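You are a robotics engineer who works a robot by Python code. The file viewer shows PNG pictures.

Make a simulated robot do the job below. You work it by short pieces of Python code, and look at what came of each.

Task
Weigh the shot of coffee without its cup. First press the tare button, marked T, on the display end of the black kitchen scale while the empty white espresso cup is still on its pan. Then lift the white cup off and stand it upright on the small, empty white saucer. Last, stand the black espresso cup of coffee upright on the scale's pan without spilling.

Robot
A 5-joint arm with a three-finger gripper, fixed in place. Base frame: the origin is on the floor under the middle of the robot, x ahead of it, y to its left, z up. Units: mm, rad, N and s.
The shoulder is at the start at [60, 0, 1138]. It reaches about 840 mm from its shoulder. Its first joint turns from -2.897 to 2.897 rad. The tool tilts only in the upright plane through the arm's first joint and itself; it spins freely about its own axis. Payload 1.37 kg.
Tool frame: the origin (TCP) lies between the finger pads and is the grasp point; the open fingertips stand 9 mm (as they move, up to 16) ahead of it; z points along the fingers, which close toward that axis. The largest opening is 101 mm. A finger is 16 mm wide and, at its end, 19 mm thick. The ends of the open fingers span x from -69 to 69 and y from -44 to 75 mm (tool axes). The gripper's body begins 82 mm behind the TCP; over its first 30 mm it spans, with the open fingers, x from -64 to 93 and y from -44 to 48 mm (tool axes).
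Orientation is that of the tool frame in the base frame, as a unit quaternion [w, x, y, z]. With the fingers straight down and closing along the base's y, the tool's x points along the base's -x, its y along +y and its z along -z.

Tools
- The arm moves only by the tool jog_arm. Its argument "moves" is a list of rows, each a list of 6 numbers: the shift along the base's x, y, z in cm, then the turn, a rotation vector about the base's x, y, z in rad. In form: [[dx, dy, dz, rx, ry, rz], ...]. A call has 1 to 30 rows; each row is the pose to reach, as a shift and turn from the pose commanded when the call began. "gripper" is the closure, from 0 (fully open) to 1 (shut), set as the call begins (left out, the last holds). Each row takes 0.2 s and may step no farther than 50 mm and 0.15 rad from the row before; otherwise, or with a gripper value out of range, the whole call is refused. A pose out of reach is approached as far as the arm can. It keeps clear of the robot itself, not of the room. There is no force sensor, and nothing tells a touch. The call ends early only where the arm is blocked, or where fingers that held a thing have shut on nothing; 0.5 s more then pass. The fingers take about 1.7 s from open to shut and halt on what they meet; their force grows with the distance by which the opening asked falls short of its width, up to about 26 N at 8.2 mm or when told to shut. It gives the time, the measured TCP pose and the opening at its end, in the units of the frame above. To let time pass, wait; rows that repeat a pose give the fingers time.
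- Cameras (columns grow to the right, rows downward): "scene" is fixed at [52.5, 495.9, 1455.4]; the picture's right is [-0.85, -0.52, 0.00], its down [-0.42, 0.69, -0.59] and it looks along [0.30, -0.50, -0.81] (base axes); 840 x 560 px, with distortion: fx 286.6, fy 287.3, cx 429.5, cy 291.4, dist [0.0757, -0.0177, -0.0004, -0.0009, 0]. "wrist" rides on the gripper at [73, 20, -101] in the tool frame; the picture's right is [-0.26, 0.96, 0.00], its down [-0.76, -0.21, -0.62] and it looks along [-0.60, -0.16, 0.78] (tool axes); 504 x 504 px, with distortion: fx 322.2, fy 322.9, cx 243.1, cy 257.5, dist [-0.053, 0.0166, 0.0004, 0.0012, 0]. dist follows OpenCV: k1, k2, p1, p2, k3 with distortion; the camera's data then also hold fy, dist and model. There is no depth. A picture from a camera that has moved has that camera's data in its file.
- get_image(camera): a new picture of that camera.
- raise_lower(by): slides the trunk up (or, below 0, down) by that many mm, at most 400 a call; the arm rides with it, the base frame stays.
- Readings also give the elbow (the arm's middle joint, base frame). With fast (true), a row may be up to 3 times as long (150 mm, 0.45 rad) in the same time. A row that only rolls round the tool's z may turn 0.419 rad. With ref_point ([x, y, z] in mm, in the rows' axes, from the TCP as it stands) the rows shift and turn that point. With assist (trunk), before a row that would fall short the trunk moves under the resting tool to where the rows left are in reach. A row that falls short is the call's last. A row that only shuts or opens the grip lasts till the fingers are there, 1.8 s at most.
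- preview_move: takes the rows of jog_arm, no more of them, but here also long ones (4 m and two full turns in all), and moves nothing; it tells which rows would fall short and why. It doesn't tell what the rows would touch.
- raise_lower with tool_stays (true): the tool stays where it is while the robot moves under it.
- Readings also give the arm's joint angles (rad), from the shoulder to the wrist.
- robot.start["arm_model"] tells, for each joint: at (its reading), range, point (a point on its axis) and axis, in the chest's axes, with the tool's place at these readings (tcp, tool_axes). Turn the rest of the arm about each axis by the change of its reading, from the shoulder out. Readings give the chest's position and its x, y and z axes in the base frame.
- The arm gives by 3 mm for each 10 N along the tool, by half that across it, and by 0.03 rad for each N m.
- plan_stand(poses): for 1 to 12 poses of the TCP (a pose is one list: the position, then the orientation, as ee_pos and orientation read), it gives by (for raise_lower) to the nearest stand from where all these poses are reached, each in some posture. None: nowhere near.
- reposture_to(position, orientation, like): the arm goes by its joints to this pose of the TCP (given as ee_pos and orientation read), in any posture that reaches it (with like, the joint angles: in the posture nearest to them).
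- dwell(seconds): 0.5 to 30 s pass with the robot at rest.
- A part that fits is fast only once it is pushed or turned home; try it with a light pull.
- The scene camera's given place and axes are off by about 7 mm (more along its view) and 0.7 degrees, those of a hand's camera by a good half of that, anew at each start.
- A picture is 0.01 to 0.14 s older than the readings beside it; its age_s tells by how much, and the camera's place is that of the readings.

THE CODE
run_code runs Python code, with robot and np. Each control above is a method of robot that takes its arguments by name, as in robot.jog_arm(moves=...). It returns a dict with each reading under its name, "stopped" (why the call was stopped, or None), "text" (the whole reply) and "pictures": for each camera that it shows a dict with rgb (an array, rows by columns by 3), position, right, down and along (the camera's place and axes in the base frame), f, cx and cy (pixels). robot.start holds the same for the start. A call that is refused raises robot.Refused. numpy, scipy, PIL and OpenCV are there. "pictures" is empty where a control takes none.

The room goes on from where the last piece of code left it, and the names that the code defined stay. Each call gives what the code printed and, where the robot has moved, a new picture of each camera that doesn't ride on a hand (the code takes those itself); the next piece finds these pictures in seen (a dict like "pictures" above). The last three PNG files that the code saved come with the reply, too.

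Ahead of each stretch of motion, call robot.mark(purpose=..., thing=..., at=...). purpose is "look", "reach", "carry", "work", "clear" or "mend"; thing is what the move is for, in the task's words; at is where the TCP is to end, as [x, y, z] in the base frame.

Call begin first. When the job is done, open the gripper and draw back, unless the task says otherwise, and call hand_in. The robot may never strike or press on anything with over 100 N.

Request:
begin()

```text
The code runs in /workdir/runs/start0.
clock: 0.0
ee_pos: [372.9, -14.6, 1183.2]
orientation: [0.0, 0.001, 1.0, 0.001]
opening: 98.4
joint angles: [0.051, 0.061, 0.0, 1.854, 0.0, 1.225, -0.051]
elbow: [115.9, -2.4, 1473.1]
trunk travel left (down, up): [-537.0, 53.0]
chest position: [-0.5, 0.8, 1138.0]
chest axes: [[1.0, 0.0002, 0.0004], [-0.0002, 1.0, -0.0007], [-0.0004, 0.0007, 1.0]]
at 0 s; pictures: scene
```

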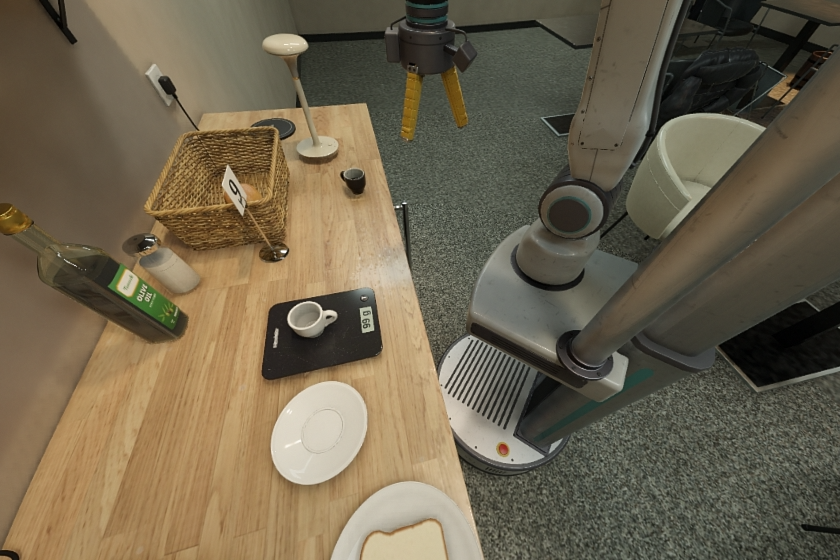

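```python
import cv2
from PIL import Image
s=robot.start
print({k:v for k,v in s.items() if k not in('pictures',)})
print({k:v for k,v in s['pictures']['scene'].items() if k!='rgb'})
w=robot.get_image(camera='wrist')
print(w['text'])
W0=w['pictures']['wrist']
print({k:v for k,v in W0.items() if k!='rgb'})
Image.fromarray(W0['rgb']).resize((1008,1008),Image.LANCZOS).save('w0.png')
S0=s['pictures']['scene']
Image.fromarray(S0['rgb']).crop((240,260,420,500)).resize((900,1200),Image.LANCZOS).save('s0.png')
Image.fromarray(S0['rgb']).crop((280,120,420,230)).resize((1120,880),Image.LANCZOS).save('s1.png')
```

```text
{'stopped': None, 'text': 'clock: 0.0\nee_pos: [372.9, -14.6, 1183.2]\norientation: [0.0, 0.001, 1.0, 0.001]\nopening: 98.4\njoint angles: [0.051, 0.061, 0.0, 1.854, 0.0, 1.225, -0.051]\nelbow: [115.9, -2.4, 1473.1]\ntrunk travel left (down, up): [-537.0, 53.0]\nchest position: [-0.5, 0.8, 1138.0]\nchest axes: [[1.0, 0.0002, 0.0004], [-0.0002, 1.0, -0.0007], [-0.0004, 0.0007, 1.0]]', 'clock': 0.0, 'ee_pos': [372.9, -14.6, 1183.2], 'orientation': [0.0, 0.001, 1.0, 0.001], 'opening': 98.4, 'joint angles': [0.051, 0.061, 0.0, 1.854, 0.0, 1.225, -0.051], 'elbow': [115.9, -2.4, 1473.1], 'trunk travel left (down, up)': [-537.0, 53.0], 'chest position': [-0.5, 0.8, 1138.0], 'chest axes': [[1.0, 0.0002, 0.0004], [-0.0002, 1.0, -0.0007], [-0.0004, 0.0007, 1.0]], 'arm_model': {'at': [0.04992, 0.06178, 0.0, 1.85389, 0.0, 1.22592, -0.05027], 'range': [[-2.86234, 2.86234], [-1.46608, 2.05949], [0.0, 0.0], [0.03491, 2.56563], [0.0, 0.0], [-2.00713, 2.00713], [-3.00197, 3.00197]], 'point': [[60.4, -0.7, -156.3], [60.5, -0.8, 0.1], [66.8, -1.2, 101.2], [116.4, -3.8, 335.0], [207.4, -8.3, 339.4], [375.6, -16.7, 278.8], [375.6, -16.7, 208.8]], 'axis': [[-0.0004, 0.0007, -1.0], [0.0499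, 0.9988, 0.0007], [0.0, 0.0, 0.0], [0.0499, 0.9988, 0.0007], [0.0, 0.0, 0.0], [0.0499, 0.9988, 0.0007], [-0.0004, 0.0007, -1.0]], 'slides': [False, False, False, False, False, False, False], 'tcp': [375.5, -16.6, 43.9], 'tool_axes': [[-1.0, -0.0002, 0.0004], [-0.0002, 1.0, 0.0007], [-0.0004, 0.0007, -1.0]]}}
{'position': array([  52.5,  495.9, 1455.4]), 'right': array([-0.8546, -0.5193,  0.    ]), 'down': array([-0.4208,  0.6924, -0.5861]), 'along': array([ 0.3044, -0.5009, -0.8102]), 'f': 286.6, 'cx': 429.5, 'cy': 291.4, 'fy': 287.3, 'dist': array([ 0.0757, -0.0177, -0.0004, -0.0009,  0.    ]), 'model': 'radial', 'age_s': 0.085}
taken
{'position': array([ 302.4,    6.3, 1283. ]), 'right': array([ 0.263 ,  0.9648, -0.0014]), 'down': array([ 0.7557, -0.2052,  0.6219]), 'along': array([ 0.5997, -0.1647, -0.783 ]), 'f': 322.2, 'cx': 243.1, 'cy': 257.5, 'fy': 322.9, 'dist': array([-0.053 ,  0.0166,  0.0004,  0.0012,  0.    ]), 'model': 'radial', 'age_s': 0.095}
at 0 s; pictures: w0.png, s0.png, s1.png
```

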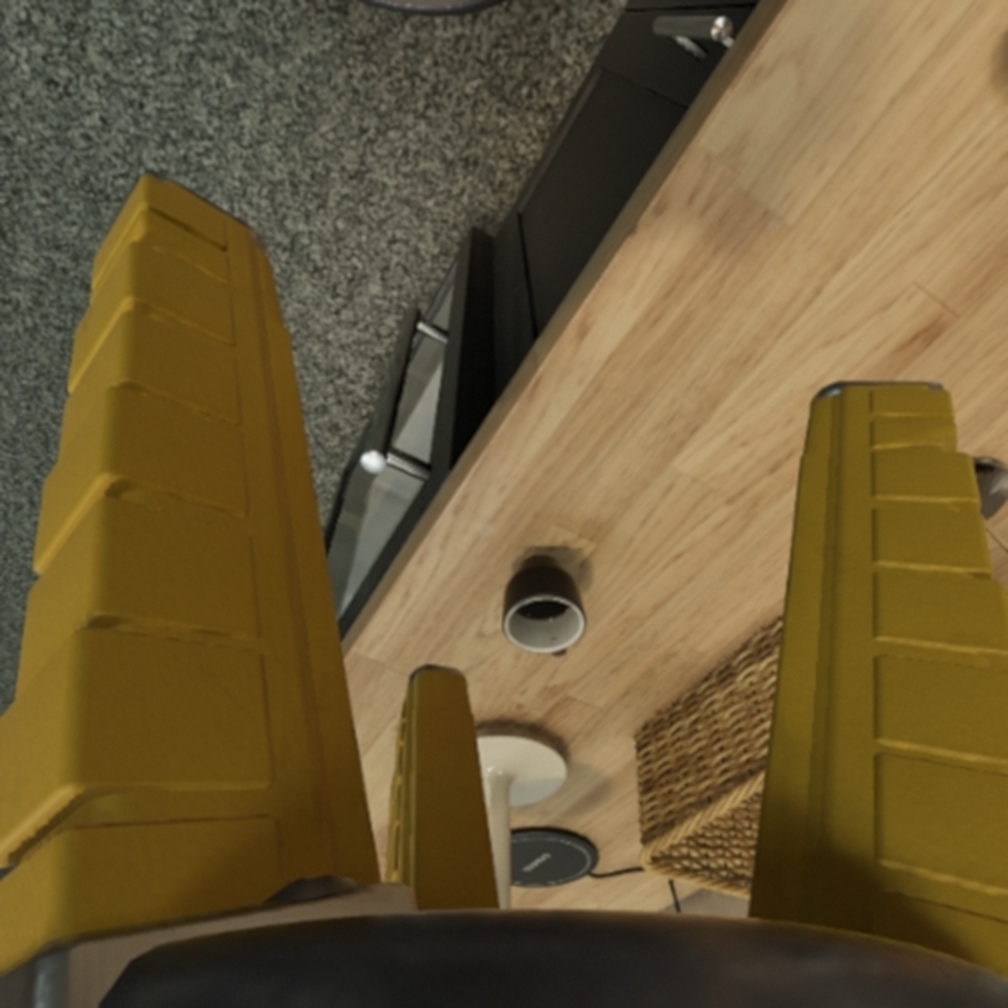

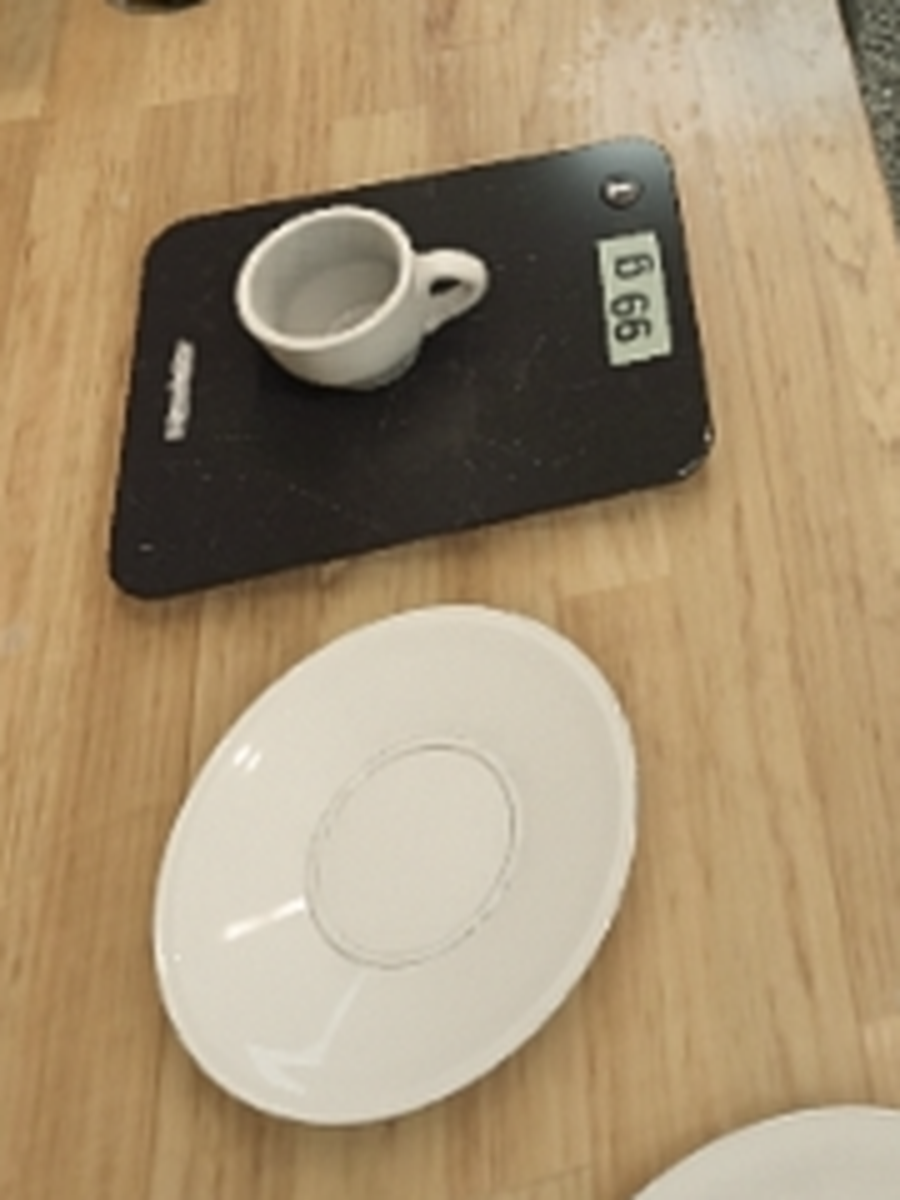

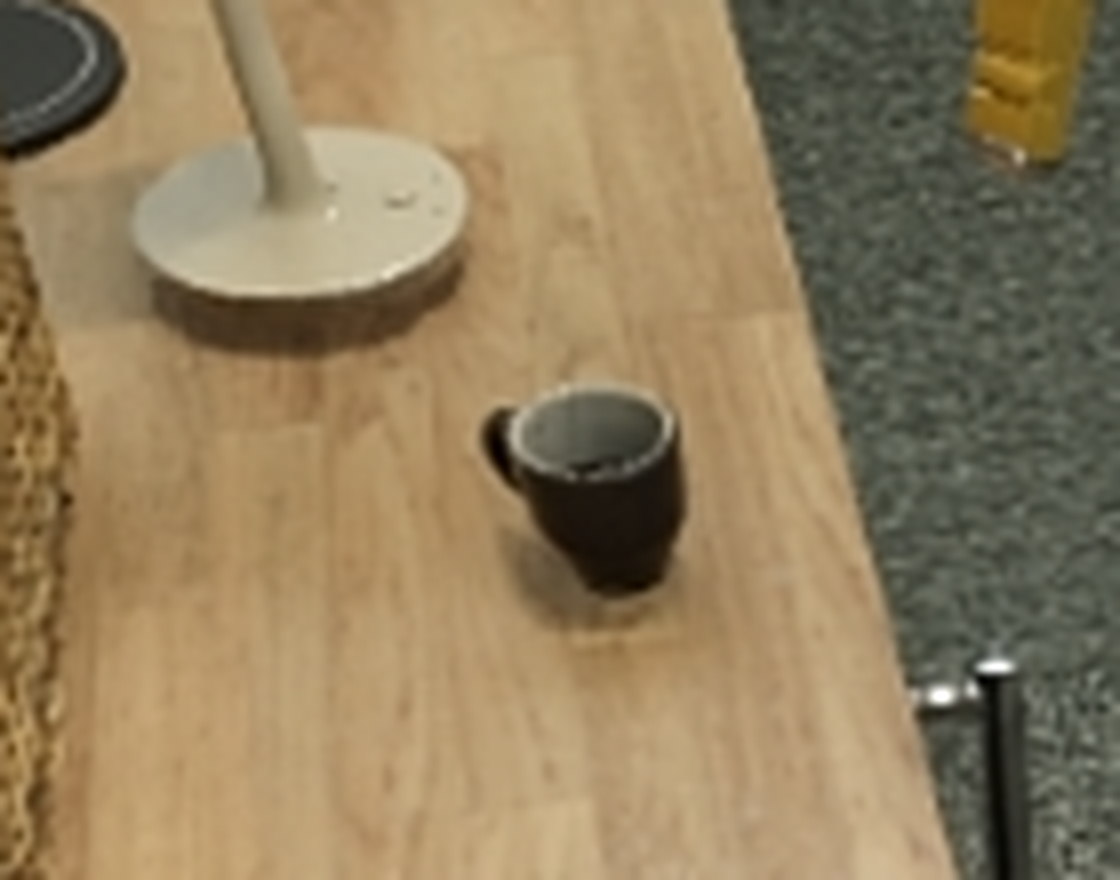

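```python
from scipy.spatial.transform import Rotation as Rot
from scipy.optimize import least_squares
np.set_printoptions(precision=3,suppress=True)
def Km(c): return np.array([[c['f'],0,c['cx']],[0,c['fy'],c['cy']],[0,0,1.]])
def Rm(c):
    M=np.array([c['right'],c['down'],c['along']]).T
    u,_,vt=np.linalg.svd(M); return u@vt
def ray(c,uv):
    p=cv2.undistortPoints(np.array(uv,float).reshape(-1,1,2),Km(c),np.array(c['dist'])).reshape(-1,2)
    d=np.c_[p,np.ones(len(p))]@Rm(c).T
    d/=np.linalg.norm(d,axis=1)[:,None]
    return d if np.ndim(uv)>1 else d[0]
def proj(c,P):
    Q=(np.array(P,float).reshape(-1,3)-c['position'])@Rm(c)
    x=Q[:,0]/Q[:,2];y=Q[:,1]/Q[:,2];k1,k2,p1,p2,k3=c['dist'];r2=x*x+y*y
    f=1+k1*r2+k2*r2*r2
    u=(x*f+2*p1*x*y+p2*(r2+2*x*x))*c['f']+c['cx']; v=(y*f+p1*(r2+2*y*y)+2*p2*x*y)*c['fy']+c['cy']
    o=np.c_[u,v]
    return o if np.ndim(P)>1 else o[0]
def onz(c,uv,z):
    d=ray(c,uv); t=(z-c['position'][2])/d[...,2]
    return c['position']+d*np.asarray(t)[...,None]
def tri(*obs):
    A=np.zeros((3,3));b=np.zeros(3)
    for c,uv in obs:
        d=ray(c,uv);M=np.eye(3)-np.outer(d,d);A+=M;b+=M@c['position']
    P=np.linalg.solve(A,b)
    return P,[float(np.linalg.norm(np.cross(P-c['position'],ray(c,uv)))) for c,uv in obs]
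print('black rim',tri((S0,(353.5,173.4)),(W0,(271.5,311))))
print('lamp foot',tri((S0,(280+296/8-.5,120+200/8-.5)),(W0,(249,387))))
def ortho(c,z,x0,x1,y0,y1,s=1):
    xs=np.arange(x1,x0,-1/s);ys=np.arange(y1,y0,-1/s)
    X,Y=np.meshgrid(xs,ys,indexing='ij')
    P=np.c_[X.ravel(),Y.ravel(),np.full(X.size,z)]
    uv=proj(c,P).reshape(X.shape+(2,)).astype(np.float32)
    return cv2.remap(c['rgb'],uv[...,0],uv[...,1],cv2.INTER_CUBIC)
for z in (850,880,900,920):
    print(z,onz(S0,[(367,104),(412,280),(482,559)],z)[:,:2].ravel(),onz(W0,[(173,326),(392,0)],z)[:,:2].ravel())
```

```text
black rim (array([638.062, -44.969, 975.612]), [1.766406232952976, 1.766406232952782])
lamp foot (array([ 879.769, -139.629,  945.328]), [0.25505048936579233, 0.2550504893661515])
850 [1086.828 -646.209  339.604  113.836  -47.188  506.367] [ 770.787 -273.084  336.155  161.568]
880 [1035.573 -589.613  325.376  132.769  -42.248  505.848] [ 738.335 -253.727  333.816  150.811]
900 [1001.403 -551.882  315.892  145.391  -38.954  505.503] [ 716.7   -240.823  332.257  143.639]
920 [ 967.232 -514.151  306.407  158.013  -35.661  505.157] [ 695.066 -227.918  330.698  136.467]
at 0 s; pictures: none, as the robot has not moved
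```

```python
a=ortho(S0,918,-50,950,-300,700,1);b=ortho(W0,918,-50,950,-300,700,1)
Image.fromarray(a).save('o0.png');Image.fromarray(b).save('o1.png')
for z in (915,925,935,945):
    print(z,'btn',onz(S0,(363.7,297.6),z),'saucer',onz(S0,(322,429.7),z))
print('white rim',[onz(S0,(304.4,314.7),z) for z in (975,985,995)])
```

```text
915 btn [374.735 254.668 915.   ] saucer [261.165 503.026 915.   ]
925 btn [368.772 259.132 925.   ] saucer [257.304 502.894 925.   ]
935 btn [362.809 263.596 935.   ] saucer [253.443 502.762 935.   ]
945 btn [356.846 268.06  945.   ] saucer [249.581 502.63  945.   ]
white rim [array([410.222, 371.391, 975.   ]), array([402.775, 373.983, 985.   ]), array([395.329, 376.575, 995.   ])]
at 0 s; pictures: o0.png, o1.png
```

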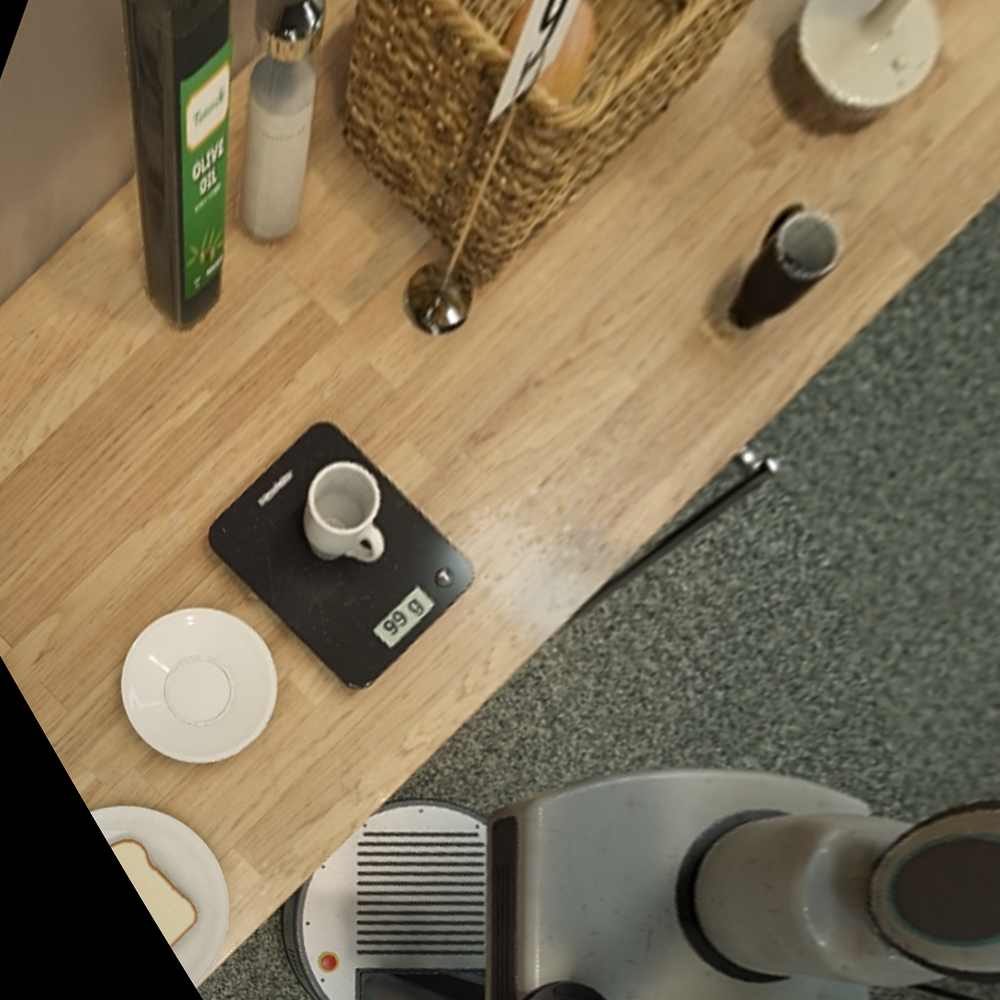

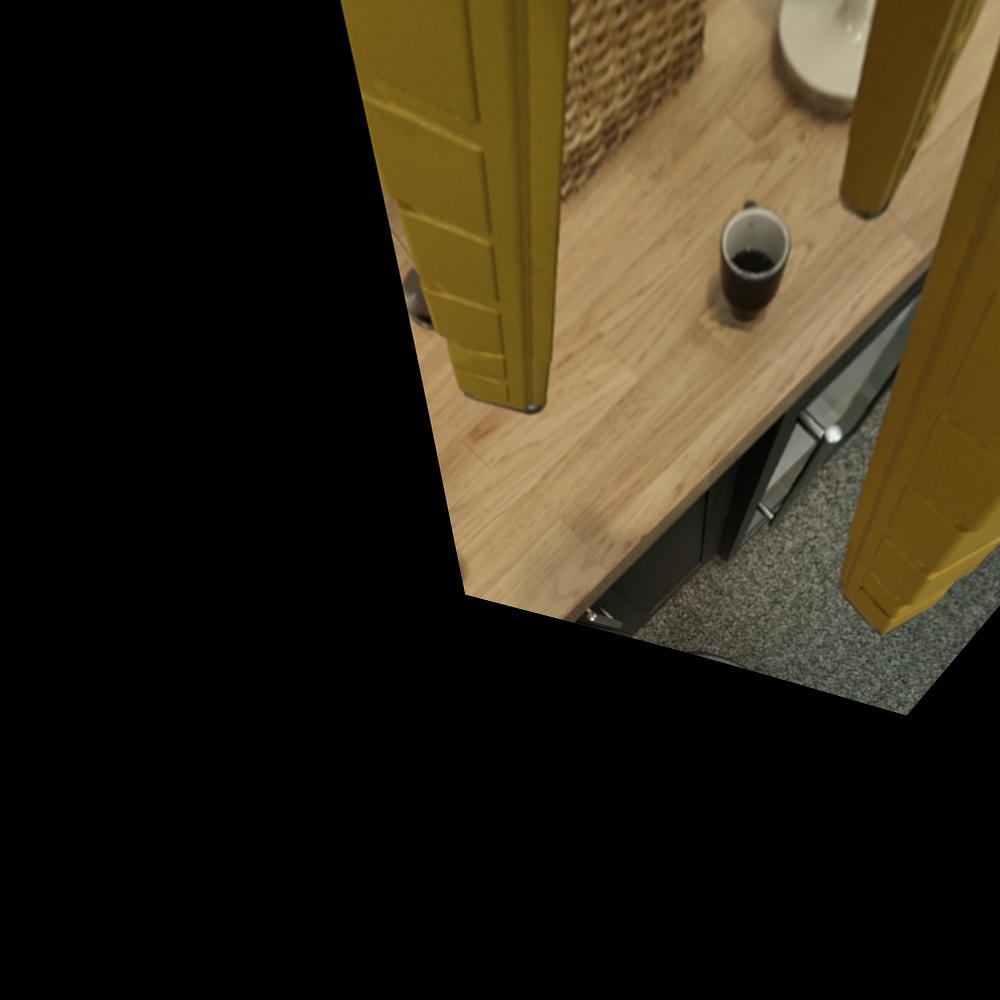

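```python
RD=Rot.from_quat([0,1,0,0])
def Rz(deg): return Rot.from_euler('z',deg,degrees=True)
def q2R(q): return Rot.from_quat([q[1],q[2],q[3],q[0]])
cmdP=np.array(s['ee_pos']); cmdR=RD
LOG=[dict(P=np.array(s['ee_pos']),R=q2R(s['orientation']),op=s['opening'],W=W0,S=S0)]
def ease(n):
    t=np.arange(1,n+1)/n; return (1-np.cos(np.pi*t))/2
def rows_for(Ps,Rs):
    return [list(map(float,np.r_[(p-cmdP)/10,(r*cmdR.inv()).as_rotvec()])) for p,r in zip(Ps,Rs)]
def path(ctrl,R1,n,rspan=(0,1)):
    # Bezier from the commanded pose through control points, eased along arc length
    from math import comb
    C=np.array([cmdP]+[np.array(c,float) for c in ctrl]);k=len(C)-1
    t=np.linspace(0,1,500)
    B=sum(comb(k,i)*((1-t)**(k-i)*t**i)[:,None]*C[i] for i in range(k+1))
    L=np.r_[0,np.cumsum(np.linalg.norm(np.diff(B,axis=0),axis=1))]
    e=ease(n)
    Ps=np.array([np.interp(e*L[-1],L,B[:,j]) for j in range(3)]).T
    rv=(R1*cmdR.inv()).as_rotvec()
    u=np.clip((e-rspan[0])/(rspan[1]-rspan[0]),0,1)
    return list(Ps),[Rot.from_rotvec(rv*x)*cmdR for x in u]
def go(Ps,Rs,gripper=None):
    global cmdP,cmdR
    kw={} if gripper is None else dict(gripper=gripper)
    r=robot.jog_arm(moves=rows_for(Ps,Rs),**kw)
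    cmdP=np.array(Ps[-1]);cmdR=Rs[-1]
    print(r['text']);print('stopped',r['stopped'],'cmd',cmdP,'err',np.array(r['ee_pos'])-cmdP,(q2R(r['orientation'])*cmdR.inv()).as_rotvec())
    return r
def snap(r):
    W=robot.get_image(camera='wrist')['pictures']['wrist'];S=robot.get_image(camera='scene')['pictures']['scene']
    LOG.append(dict(P=np.array(r['ee_pos']),R=q2R(r['orientation']),op=r['opening'],W=W,S=S))
    Image.fromarray(W['rgb']).resize((1008,1008),Image.LANCZOS).save('w.png')
    return W,S
def crop(c,box,k,name):
    im=Image.fromarray(c['rgb']).crop(box);im.resize((im.width*k,im.height*k),Image.BICUBIC).save(name)
Ps,Rs=path([(345,150,1170),(345,245,1080)],Rz(78)*RD,15)
print(robot.preview_move(moves=rows_for(Ps,Rs))['text'])
robot.mark(purpose='reach',thing='tare button of the scale',at=[345,245,1080])
r=go(Ps,Rs)
W1,S1=snap(r)
```

```text
every row is in reach
clock: 4.0
ee_pos: [348.3, 243.9, 1080.4]
orientation: [-0.001, -0.627, 0.779, 0.0]
opening: 98.4
joint angles: [-0.7, 0.342, 0.0, 1.873, 0.0, 0.93, -0.656]
elbow: [172.8, 94.9, 1444.6]
joints allow a turn about the tool's z of: [3.665, -2.269]
trunk travel left (down, up): [-537.0, 53.0]
chest position: [0.0, 1.2, 1139.3]
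chest axes: [[1.0, 0.0, 0.0004], [0.0, 1.0, -0.0013], [-0.0004, 0.0013, 1.0]]
stopped None cmd [ 345.  245. 1080.] err [ 3.3 -1.1  0.4] [-0.001  0.002 -0.006]
at 4 s; pictures: scene, w.png
```

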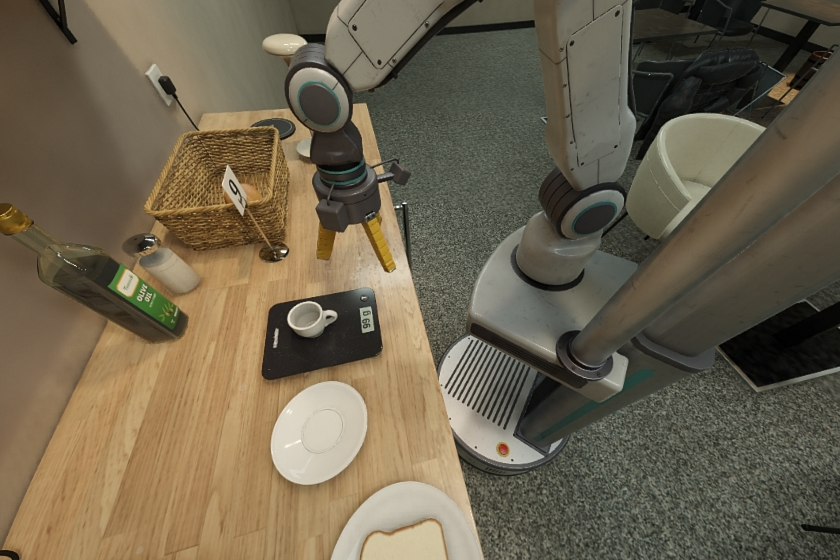

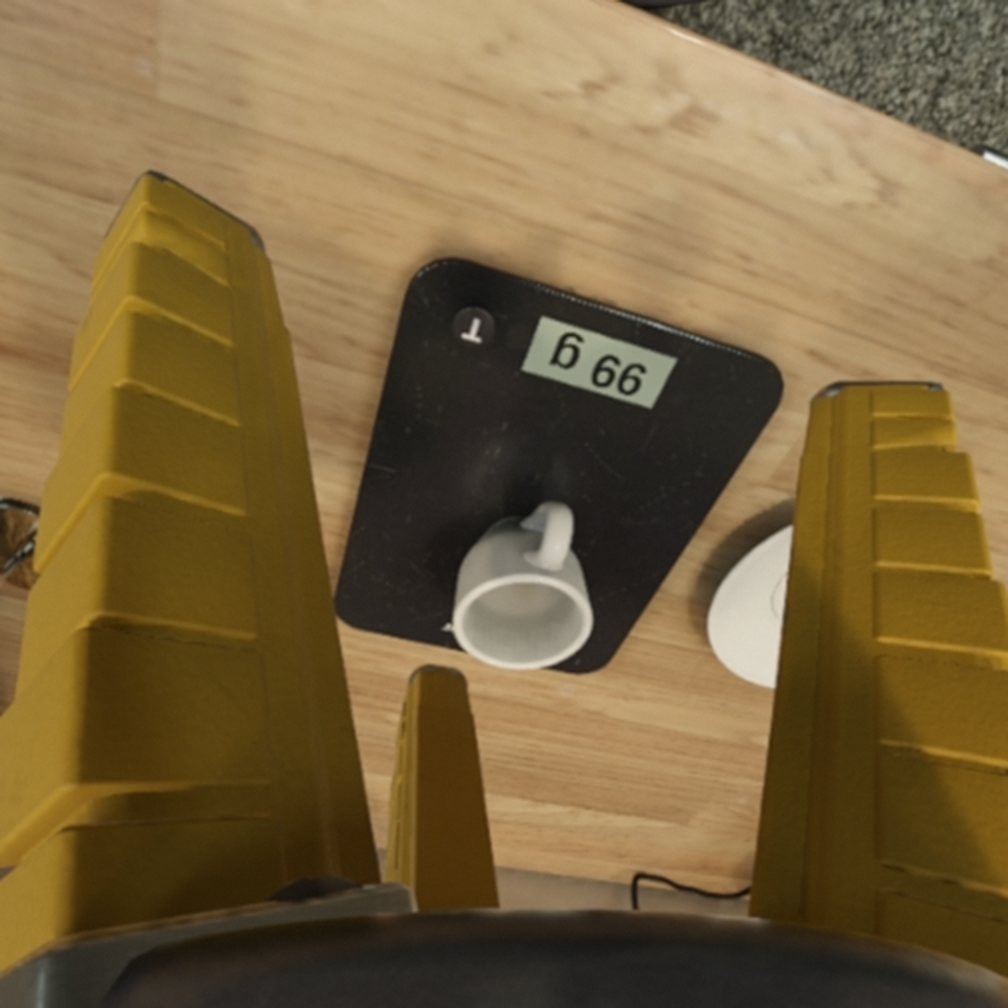

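```python
def avg(cam,n=6):
    ps=[robot.get_image(camera=cam)['pictures'][cam] for i in range(n)]
    c=dict(ps[0]);c['rgb']=np.mean([p['rgb'].astype(float) for p in ps],0).round().astype(np.uint8);return c
S1=avg('scene');W1=avg('wrist');LOG[-1]['S']=S1;LOG[-1]['W']=W1
crop(W1,(190,115,400,345),5,'a.png');crop(S1,(275,220,405,365),8,'b.png')
print({k:v for k,v in W1.items() if k!='rgb'})
print('btn',tri((S0,(363.7,297.6)),(W1,(236.5,163.5))))
print('rim',tri((S0,(304.4,314.7)),(W1,(261,310.5))))
a=ortho(S1,922,150,650,50,600,1);b=ortho(W1,922,150,650,50,600,1)
Image.fromarray(np.hstack([a,b])).save('c.png')
```

```text
{'position': array([ 313.4,  178. , 1181.3]), 'right': array([-0.887,  0.462,  0.   ]), 'down': array([0.364, 0.698, 0.617]), 'along': array([ 0.285,  0.547, -0.787]), 'f': 322.2, 'cx': 243.1, 'cy': 257.5, 'fy': 322.9, 'dist': array([-0.053,  0.017,  0.   ,  0.001,  0.   ]), 'model': 'radial', 'age_s': 0.094}
btn (array([363.634, 263.214, 934.005]), [0.2235270394097289, 0.22352703940989094])
rim (array([399.174, 374.385, 986.945]), [1.7641315391928856, 1.7641315391929484])
at 4 s; pictures: a.png, b.png, c.png
```

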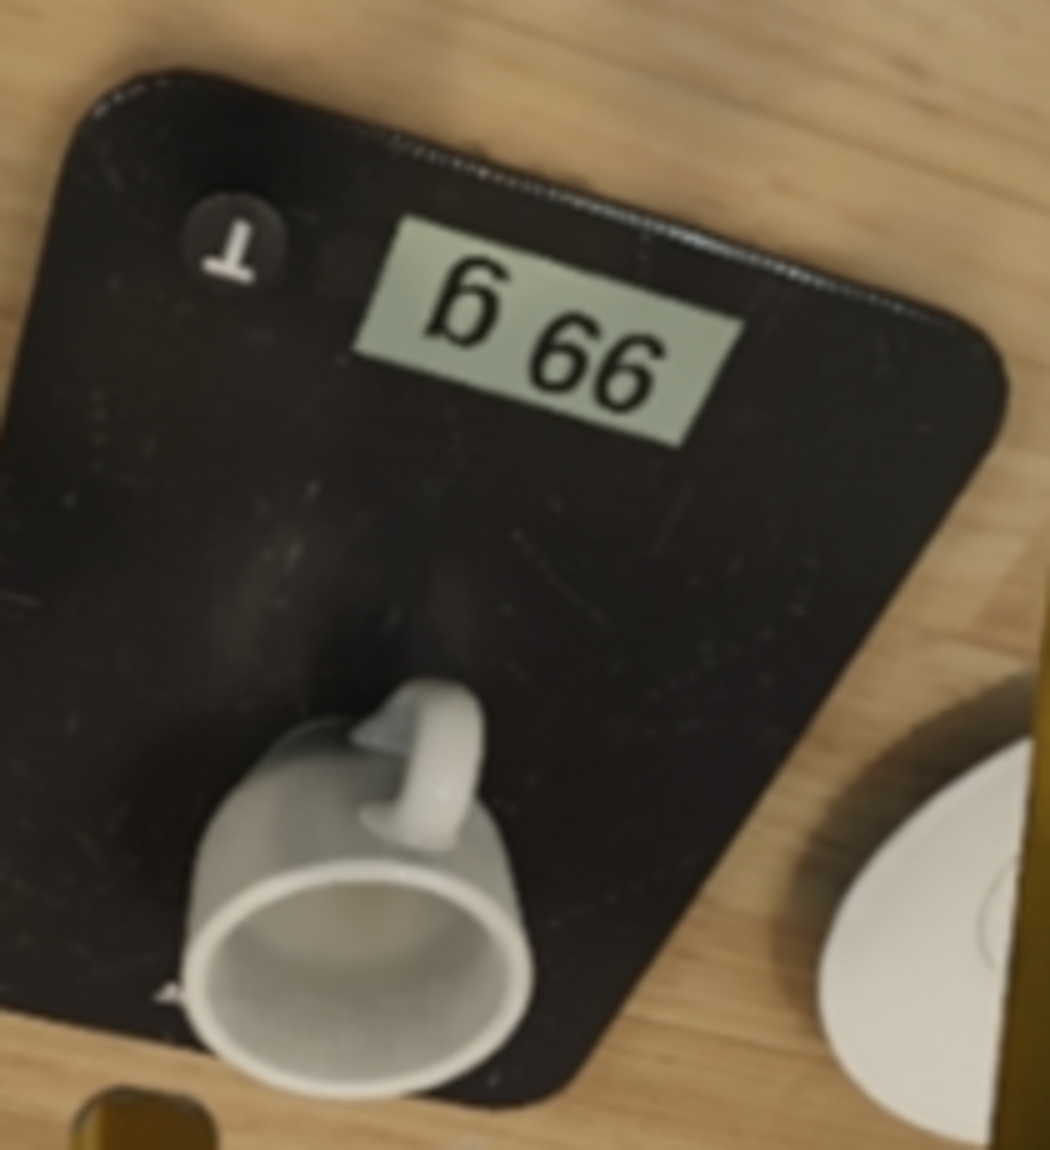

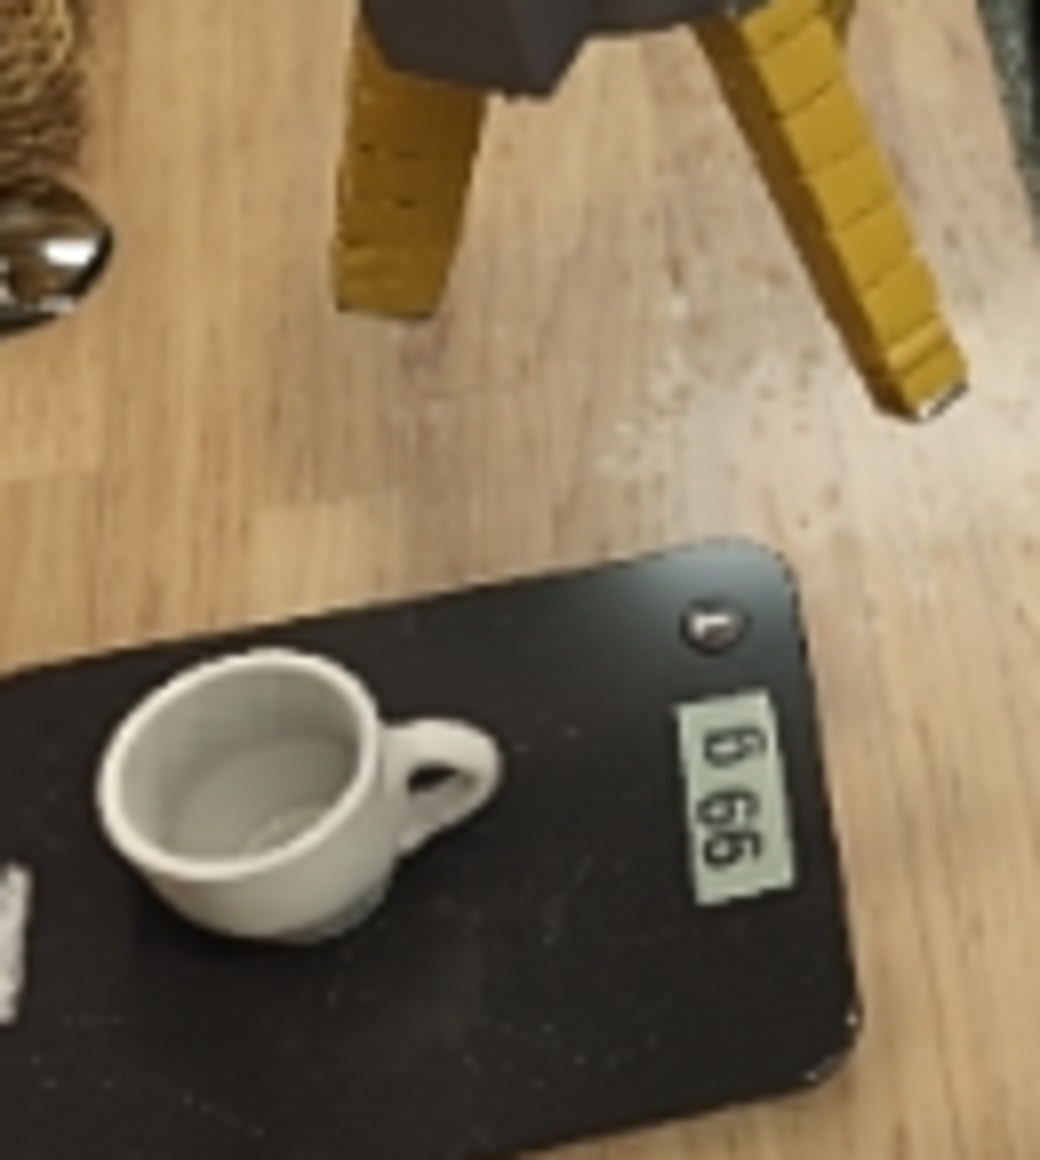

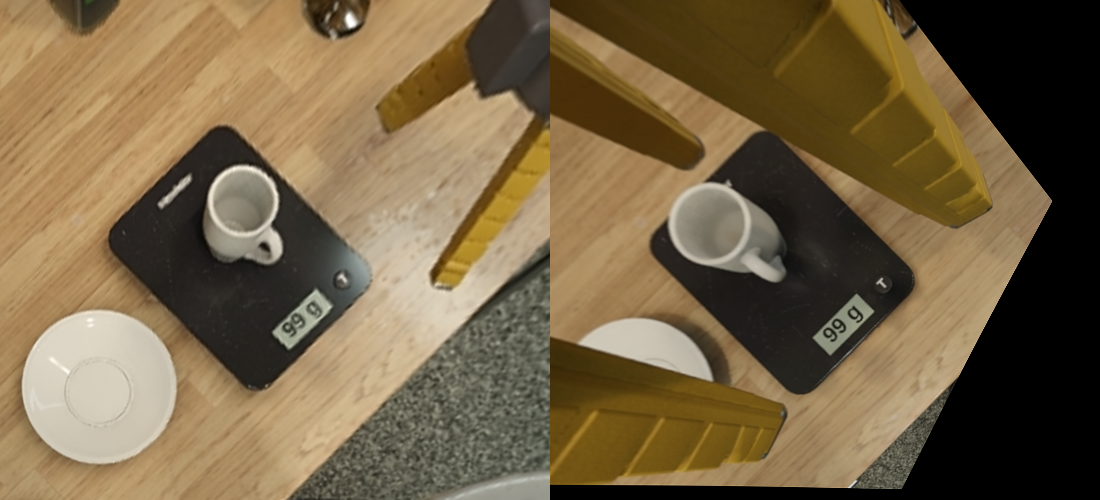

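```python
def hp(im):
    g=cv2.cvtColor(im,cv2.COLOR_RGB2GRAY).astype(np.float32)+5
    g=np.log(g); return cv2.GaussianBlur(g,(0,0),1.0)-cv2.GaussianBlur(g,(0,0),7)
def wood(im):
    im=im.astype(float)+1;R,G,B=im[...,0],im[...,1],im[...,2]
    return (R>115)&(B/R>0.42)&(B/R<0.8)&(G/R>0.68)&(G/R<0.9)
def match(c1,c2,z,box=(50,900,-250,750),h=24,sr=14,step=24,thr=0.6):
    x0,x1,y0,y1=box
    a=ortho(c1,z,*box);b=ortho(c2,z,*box);ma=wood(a);mb=wood(b);A=hp(a);B=hp(b);out=[]
    m=h+sr
    for i in range(m,a.shape[0]-m,step):
        for j in range(m,a.shape[1]-m,step):
            g=h+8
            if ma[i-g:i+g,j-g:j+g].mean()<0.995 or mb[i-g:i+g,j-g:j+g].mean()<0.995: continue
            R=cv2.matchTemplate(B[i-m:i+m+1,j-m:j+m+1],A[i-h:i+h+1,j-h:j+h+1],cv2.TM_CCOEFF_NORMED)
            k=np.unravel_index(R.argmax(),R.shape)
            if R[k]<thr or min(k)==0 or max(k)==2*sr: continue
            yy,xx=np.mgrid[-1:2,-1:2];v=R[k[0]-1:k[0]+2,k[1]-1:k[1]+2].ravel();yy=yy.ravel();xx=xx.ravel()
            co=np.linalg.lstsq(np.c_[yy*yy,xx*xx,xx*yy,yy,xx,np.ones(9)],v,rcond=None)[0]
            H=np.array([[2*co[0],co[2]],[co[2],2*co[1]]]);d=-np.linalg.solve(H,co[3:5])
            if np.abs(d).max()>1.5: continue
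            di,dj=k[0]-sr+d[0],k[1]-sr+d[1]
            out.append((proj(c1,(x1-i,y1-j,z)),proj(c2,(x1-i-di,y1-j-dj,z)),R[k],(x1-i,y1-j),(-di,-dj)))
    return out
M={}
for nm,c1,c2 in (('S-0',S0,W0),('S-1',S0,W1),('0-1',W0,W1)):
    M[nm]=match(c1,c2,920)
    print(nm,len(M[nm]))
    for o in M[nm][::max(1,len(M[nm])//14)]: print('  ',o[3],np.round(o[4],1),round(float(o[2]),2))
```

```text
S-0 63
   (838, -32) [ 6.8 -1.4] 0.91
   (790, -8) [ 6.2 -1. ] 0.96
   (766, 16) [ 5.8 -0.7] 0.95
   (742, 16) [ 6.3 -1.3] 0.92
   (718, 16) [ 6.6 -1.4] 0.93
   (694, 16) [ 6.4 -1. ] 0.91
   (646, 112) [ 7.2 -3.2] 0.89
   (622, 112) [ 6.8 -2.7] 0.92
   (598, 112) [ 6.8 -2.9] 0.92
   (574, 112) [ 6.9 -3.1] 0.93
   (574, 16) [ 7.9 -2.2] 0.87
   (550, 88) [ 7.4 -2.6] 0.94
   (550, -8) [ 8.4 -2.4] 0.9
   (526, 40) [ 8.9 -3.7] 0.82
   (502, 112) [ 8.2 -3.5] 0.85
   (478, 208) [ 6.4 -3.3] 0.89
S-1 26
   (478, 640) [ -5.7 -13.7] 0.7
   (478, 616) [ -5.7 -12.4] 0.8
   (478, 592) [ -5.4 -11.8] 0.85
   (478, 568) [ -5.4 -11.2] 0.87
   (454, 664) [ -6.2 -13.3] 0.72
   (454, 640) [ -5.3 -13.1] 0.78
   (454, 616) [ -4.8 -12.7] 0.8
   (454, 592) [ -4.4 -12. ] 0.89
   (454, 568) [ -4.2 -11.6] 0.9
   (454, 544) [ -3.7 -10.7] 0.88
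   (430, 640) [ -4.3 -13.4] 0.81
   (430, 616) [ -3.8 -12.9] 0.85
   (430, 592) [ -3.7 -12. ] 0.87
   (430, 568) [ -3.4 -11.3] 0.89
   (430, 544) [-4.1 -9.1] 0.79
   (406, 616) [ -3. -13.] 0.88
   (406, 592) [ -3.  -11.8] 0.86
   (406, 568) [ -2.9 -11. ] 0.92
   (406, 544) [-4.2 -8.6] 0.76
   (382, 640) [ -2.6 -13.4] 0.9
   (382, 616) [ -2.4 -12.8] 0.9
   (382, 592) [ -2.4 -12.1] 0.89
   (382, 568) [ -2.  -11.3] 0.88
   (382, 544) [-3.  -9.2] 0.79
   (358, 592) [ -1.5 -12. ] 0.85
   (214, 328) [ 4.7 -5.9] 0.9
0-1 0
at 4 s; pictures: none, as the robot has not moved
```

```python
def wood(im):
    im=im.astype(float)+1;R,G,B=im[...,0],im[...,1],im[...,2]
    return (R>110)&(B/R>0.40)&(B/R<0.9)&(G/R>0.66)&(G/R<0.93)
def px(p,o,k): return (o[0]+p[0]/k-.5,o[1]+p[1]/k-.5)
OBS=[] # (camA,uvA,camB,uvB,plane name or None,sigma px)
for i,(a,b) in enumerate(((S0,W0),(S0,W1))):
    mm=match(a,b,925,thr=0.62,step=20);print(len(mm))
    for o in mm: OBS.append(('S',o[0],i,o[1],'table',1.0))
mm=match(W0,W1,925,h=16,step=10,thr=0.6);print(len(mm),[(o[3],np.round(o[4],1)) for o in mm[:5]])
for o in mm: OBS.append((0,o[0],1,o[1],'table',1.5))
dispS=[px(p,(275,220),8) for p in [(767,689),(675,706),(698,906),(796,885)]]
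dispW=[px(p,(190,115),5) for p in [(406,213),(353,347),(680,447),(744,322)]]
for a,b in zip(dispS,dispW): OBS.append(('S',a,1,b,'scale',0.5))
btnS=px((714,622),(275,220),8);btnW=px((234,245),(190,115),5)
OBS.append(('S',btnS,1,btnW,'btn',0.5))
PL=['table','scale','btn']
def corr(c,dp,dr):
    c=dict(c);R=Rot.from_rotvec(dr).as_matrix()@Rm(c);c['position']=c['position']+dp
    c['right'],c['down'],c['along']=R.T;return c
def cams(x):
    C={'S':corr(S0,x[0:3],x[3:6])}
    for i,L in enumerate(LOG):
        e=x[15+6*i:21+6*i]
        if len(e)<6: e=np.zeros(6)
        C[i]=corr(L['W'],L['R'].apply(x[6:9])+e[:3],L['R'].apply(x[9:12])+e[3:])
    return C
def groups():
    G={}
    for o in OBS: G.setdefault((o[0],o[2],o[4]),[]).append(o)
    return [(k,np.array([o[1] for o in v]),np.array([o[3] for o in v]),np.array([o[5] for o in v])) for k,v in G.items()]
EXTRA=[]
def BA():
    G=groups();n=len(LOG)
    sig=np.r_[[5]*3,[.008]*3,[2.5]*3,[.0045]*3,[100]*3,([.7]*3+[.002]*3)*n]
    x0=np.zeros(15+6*n);x0[12:15]=[922,935,937]
    def res(z):
        x=x0+z*sig;C=cams(x);out=[z]
        for (a,b,pl),ua,ub,sg in G:
            P=onz(C[b],ub,x[12+PL.index(pl)]);e=((proj(C[a],P)-ua)/sg[:,None]).ravel()
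            out.append(np.sign(e)*np.sqrt(2*(np.sqrt(1+e*e)-1)))
        for f in EXTRA: out.append(f(x,C))
        return np.concatenate(out)
    o=least_squares(res,np.zeros(len(x0)),diff_step=None,jac='3-point')
    x=x0+o.x*sig;cov=np.linalg.inv(o.jac.T@o.jac);sd=np.sqrt(np.diag(cov))*sig
    print('scene',x[:3],np.degrees(x[3:6]),'wrist',x[6:9],np.degrees(x[9:12]),'planes',x[12:15],sd[12:15],'rms',np.sqrt(np.mean(o.fun[len(x0):]**2)))
    return x,cams(x)
X,C=BA()
print('btn',onz(C[1],btnW,X[14]))
im=cv2.resize(W1['rgb'],None,fx=3,fy=3,interpolation=cv2.INTER_CUBIC)
L=LOG[1]
for a in (90,210,330):
    pts=Rz(a).apply([[56,-8,9],[56,8,9],[75,8,5],[75,-8,5]])
    uv=(proj(C[1],L['P']+L['R'].apply(pts))+.5)*3
    cv2.polylines(im,[uv.round().astype(np.int32)],True,(255,0,0),1)
Image.fromarray(im).save('a.png')
```

```text
102
12
7 [((390, 210), array([-6. ,  3.7])), ((390, 200), array([-6.2,  4. ])), ((390, 190), array([-6.4,  4.5])), ((390, 180), array([-6.3,  4.5])), ((380, 200), array([-6.2,  4.4]))]
scene [ 4.003  2.385 -4.344] [-1.08   0.398  0.604] wrist [ 2.582 -1.327 -1.094] [0.275 0.089 0.031] planes [917.26  931.689 933.905] [4.148 4.006 4.273] rms 0.39883527319951656
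btn [366.412 259.337 933.905]
at 4 s; pictures: a.png
```

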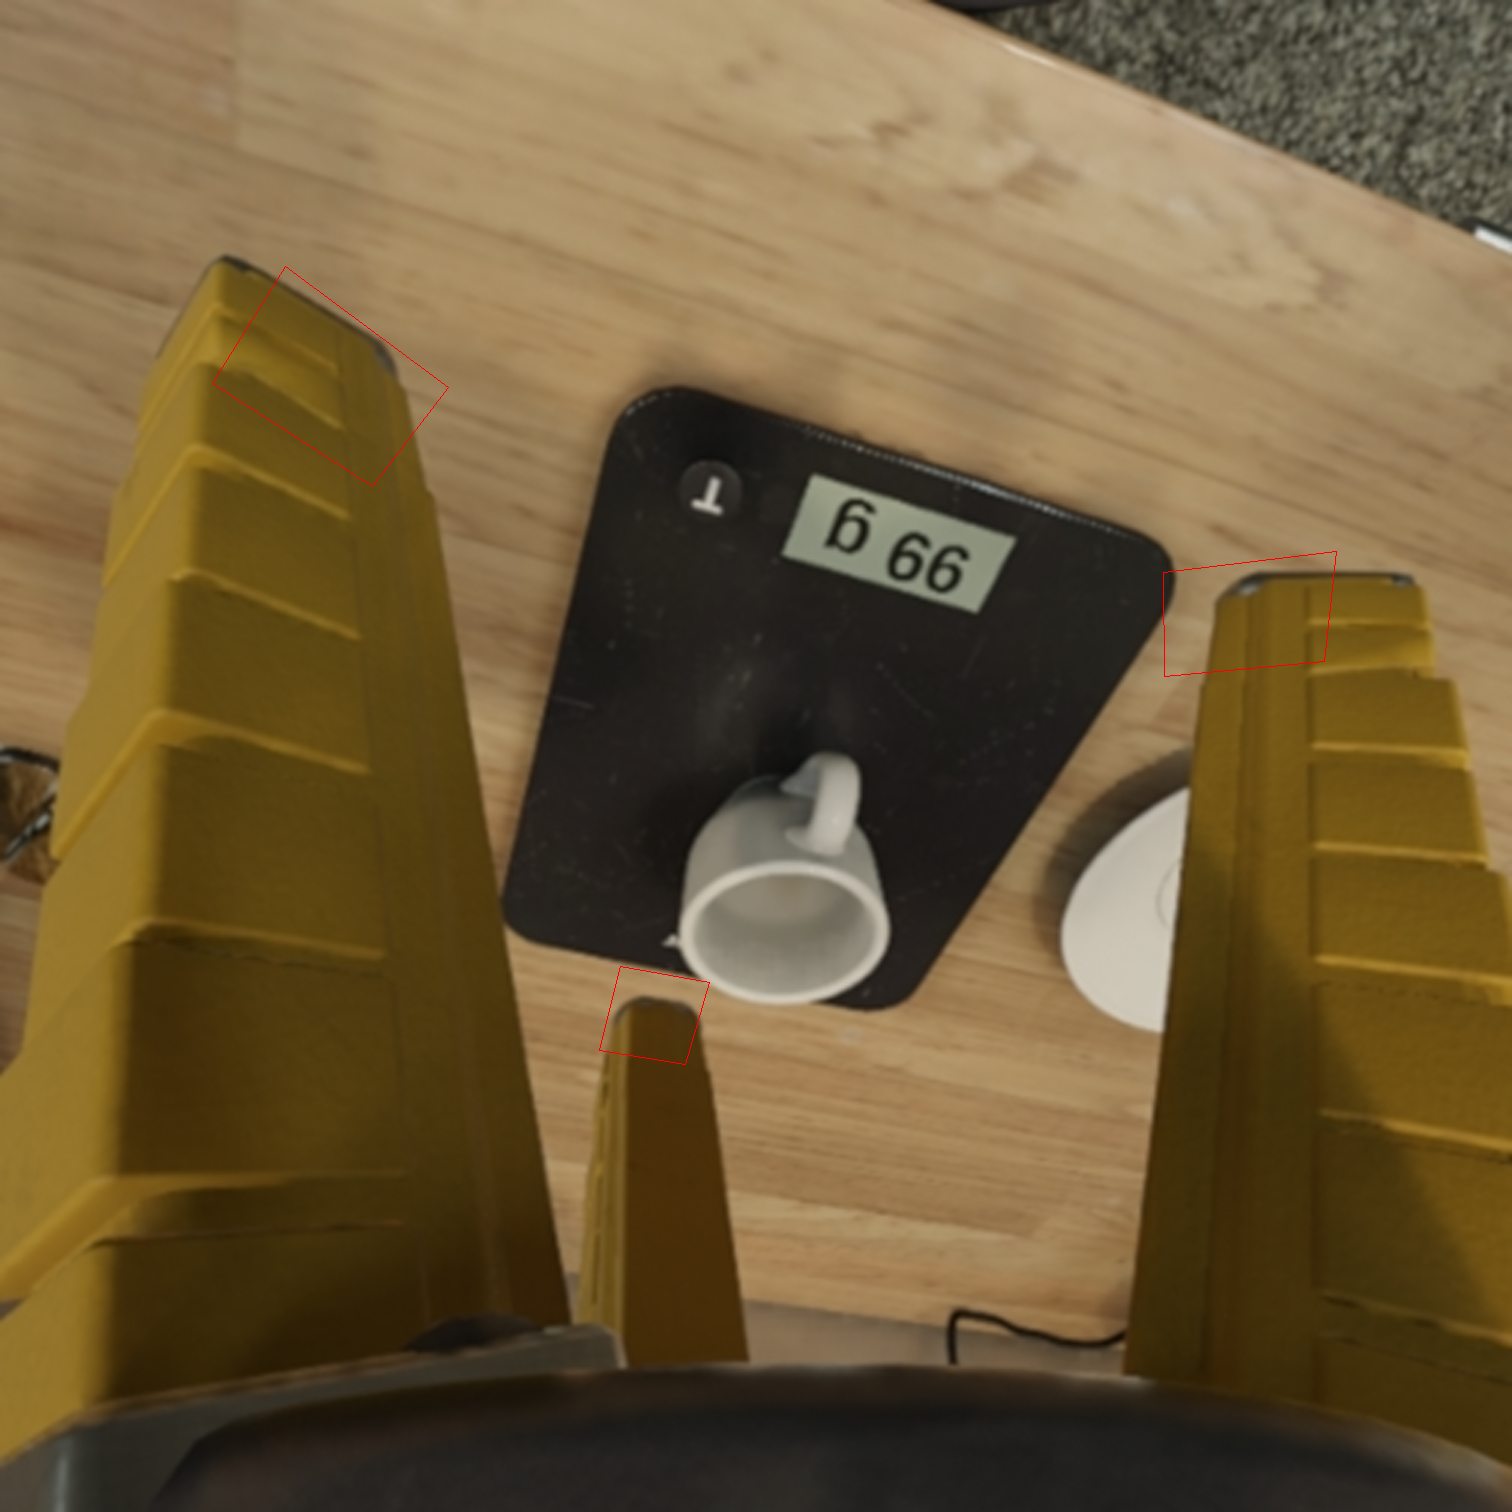

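```python
def cr(c,box,k):
    im=Image.fromarray(c['rgb']).crop(box);return np.array(im.resize((im.width*k,im.height*k),Image.BICUBIC))
Image.fromarray(cr(W1,(40,70,150,180),9)).save('a.png')
Image.fromarray(np.vstack([cr(W1,(390,180,500,240),9),cr(W1,(170,320,280,380),9)])).save('b.png')
Image.fromarray(cr(S0,(390,90,480,150),12)).save('c.png')
```

```text
at 4 s; pictures: a.png, b.png, c.png
```

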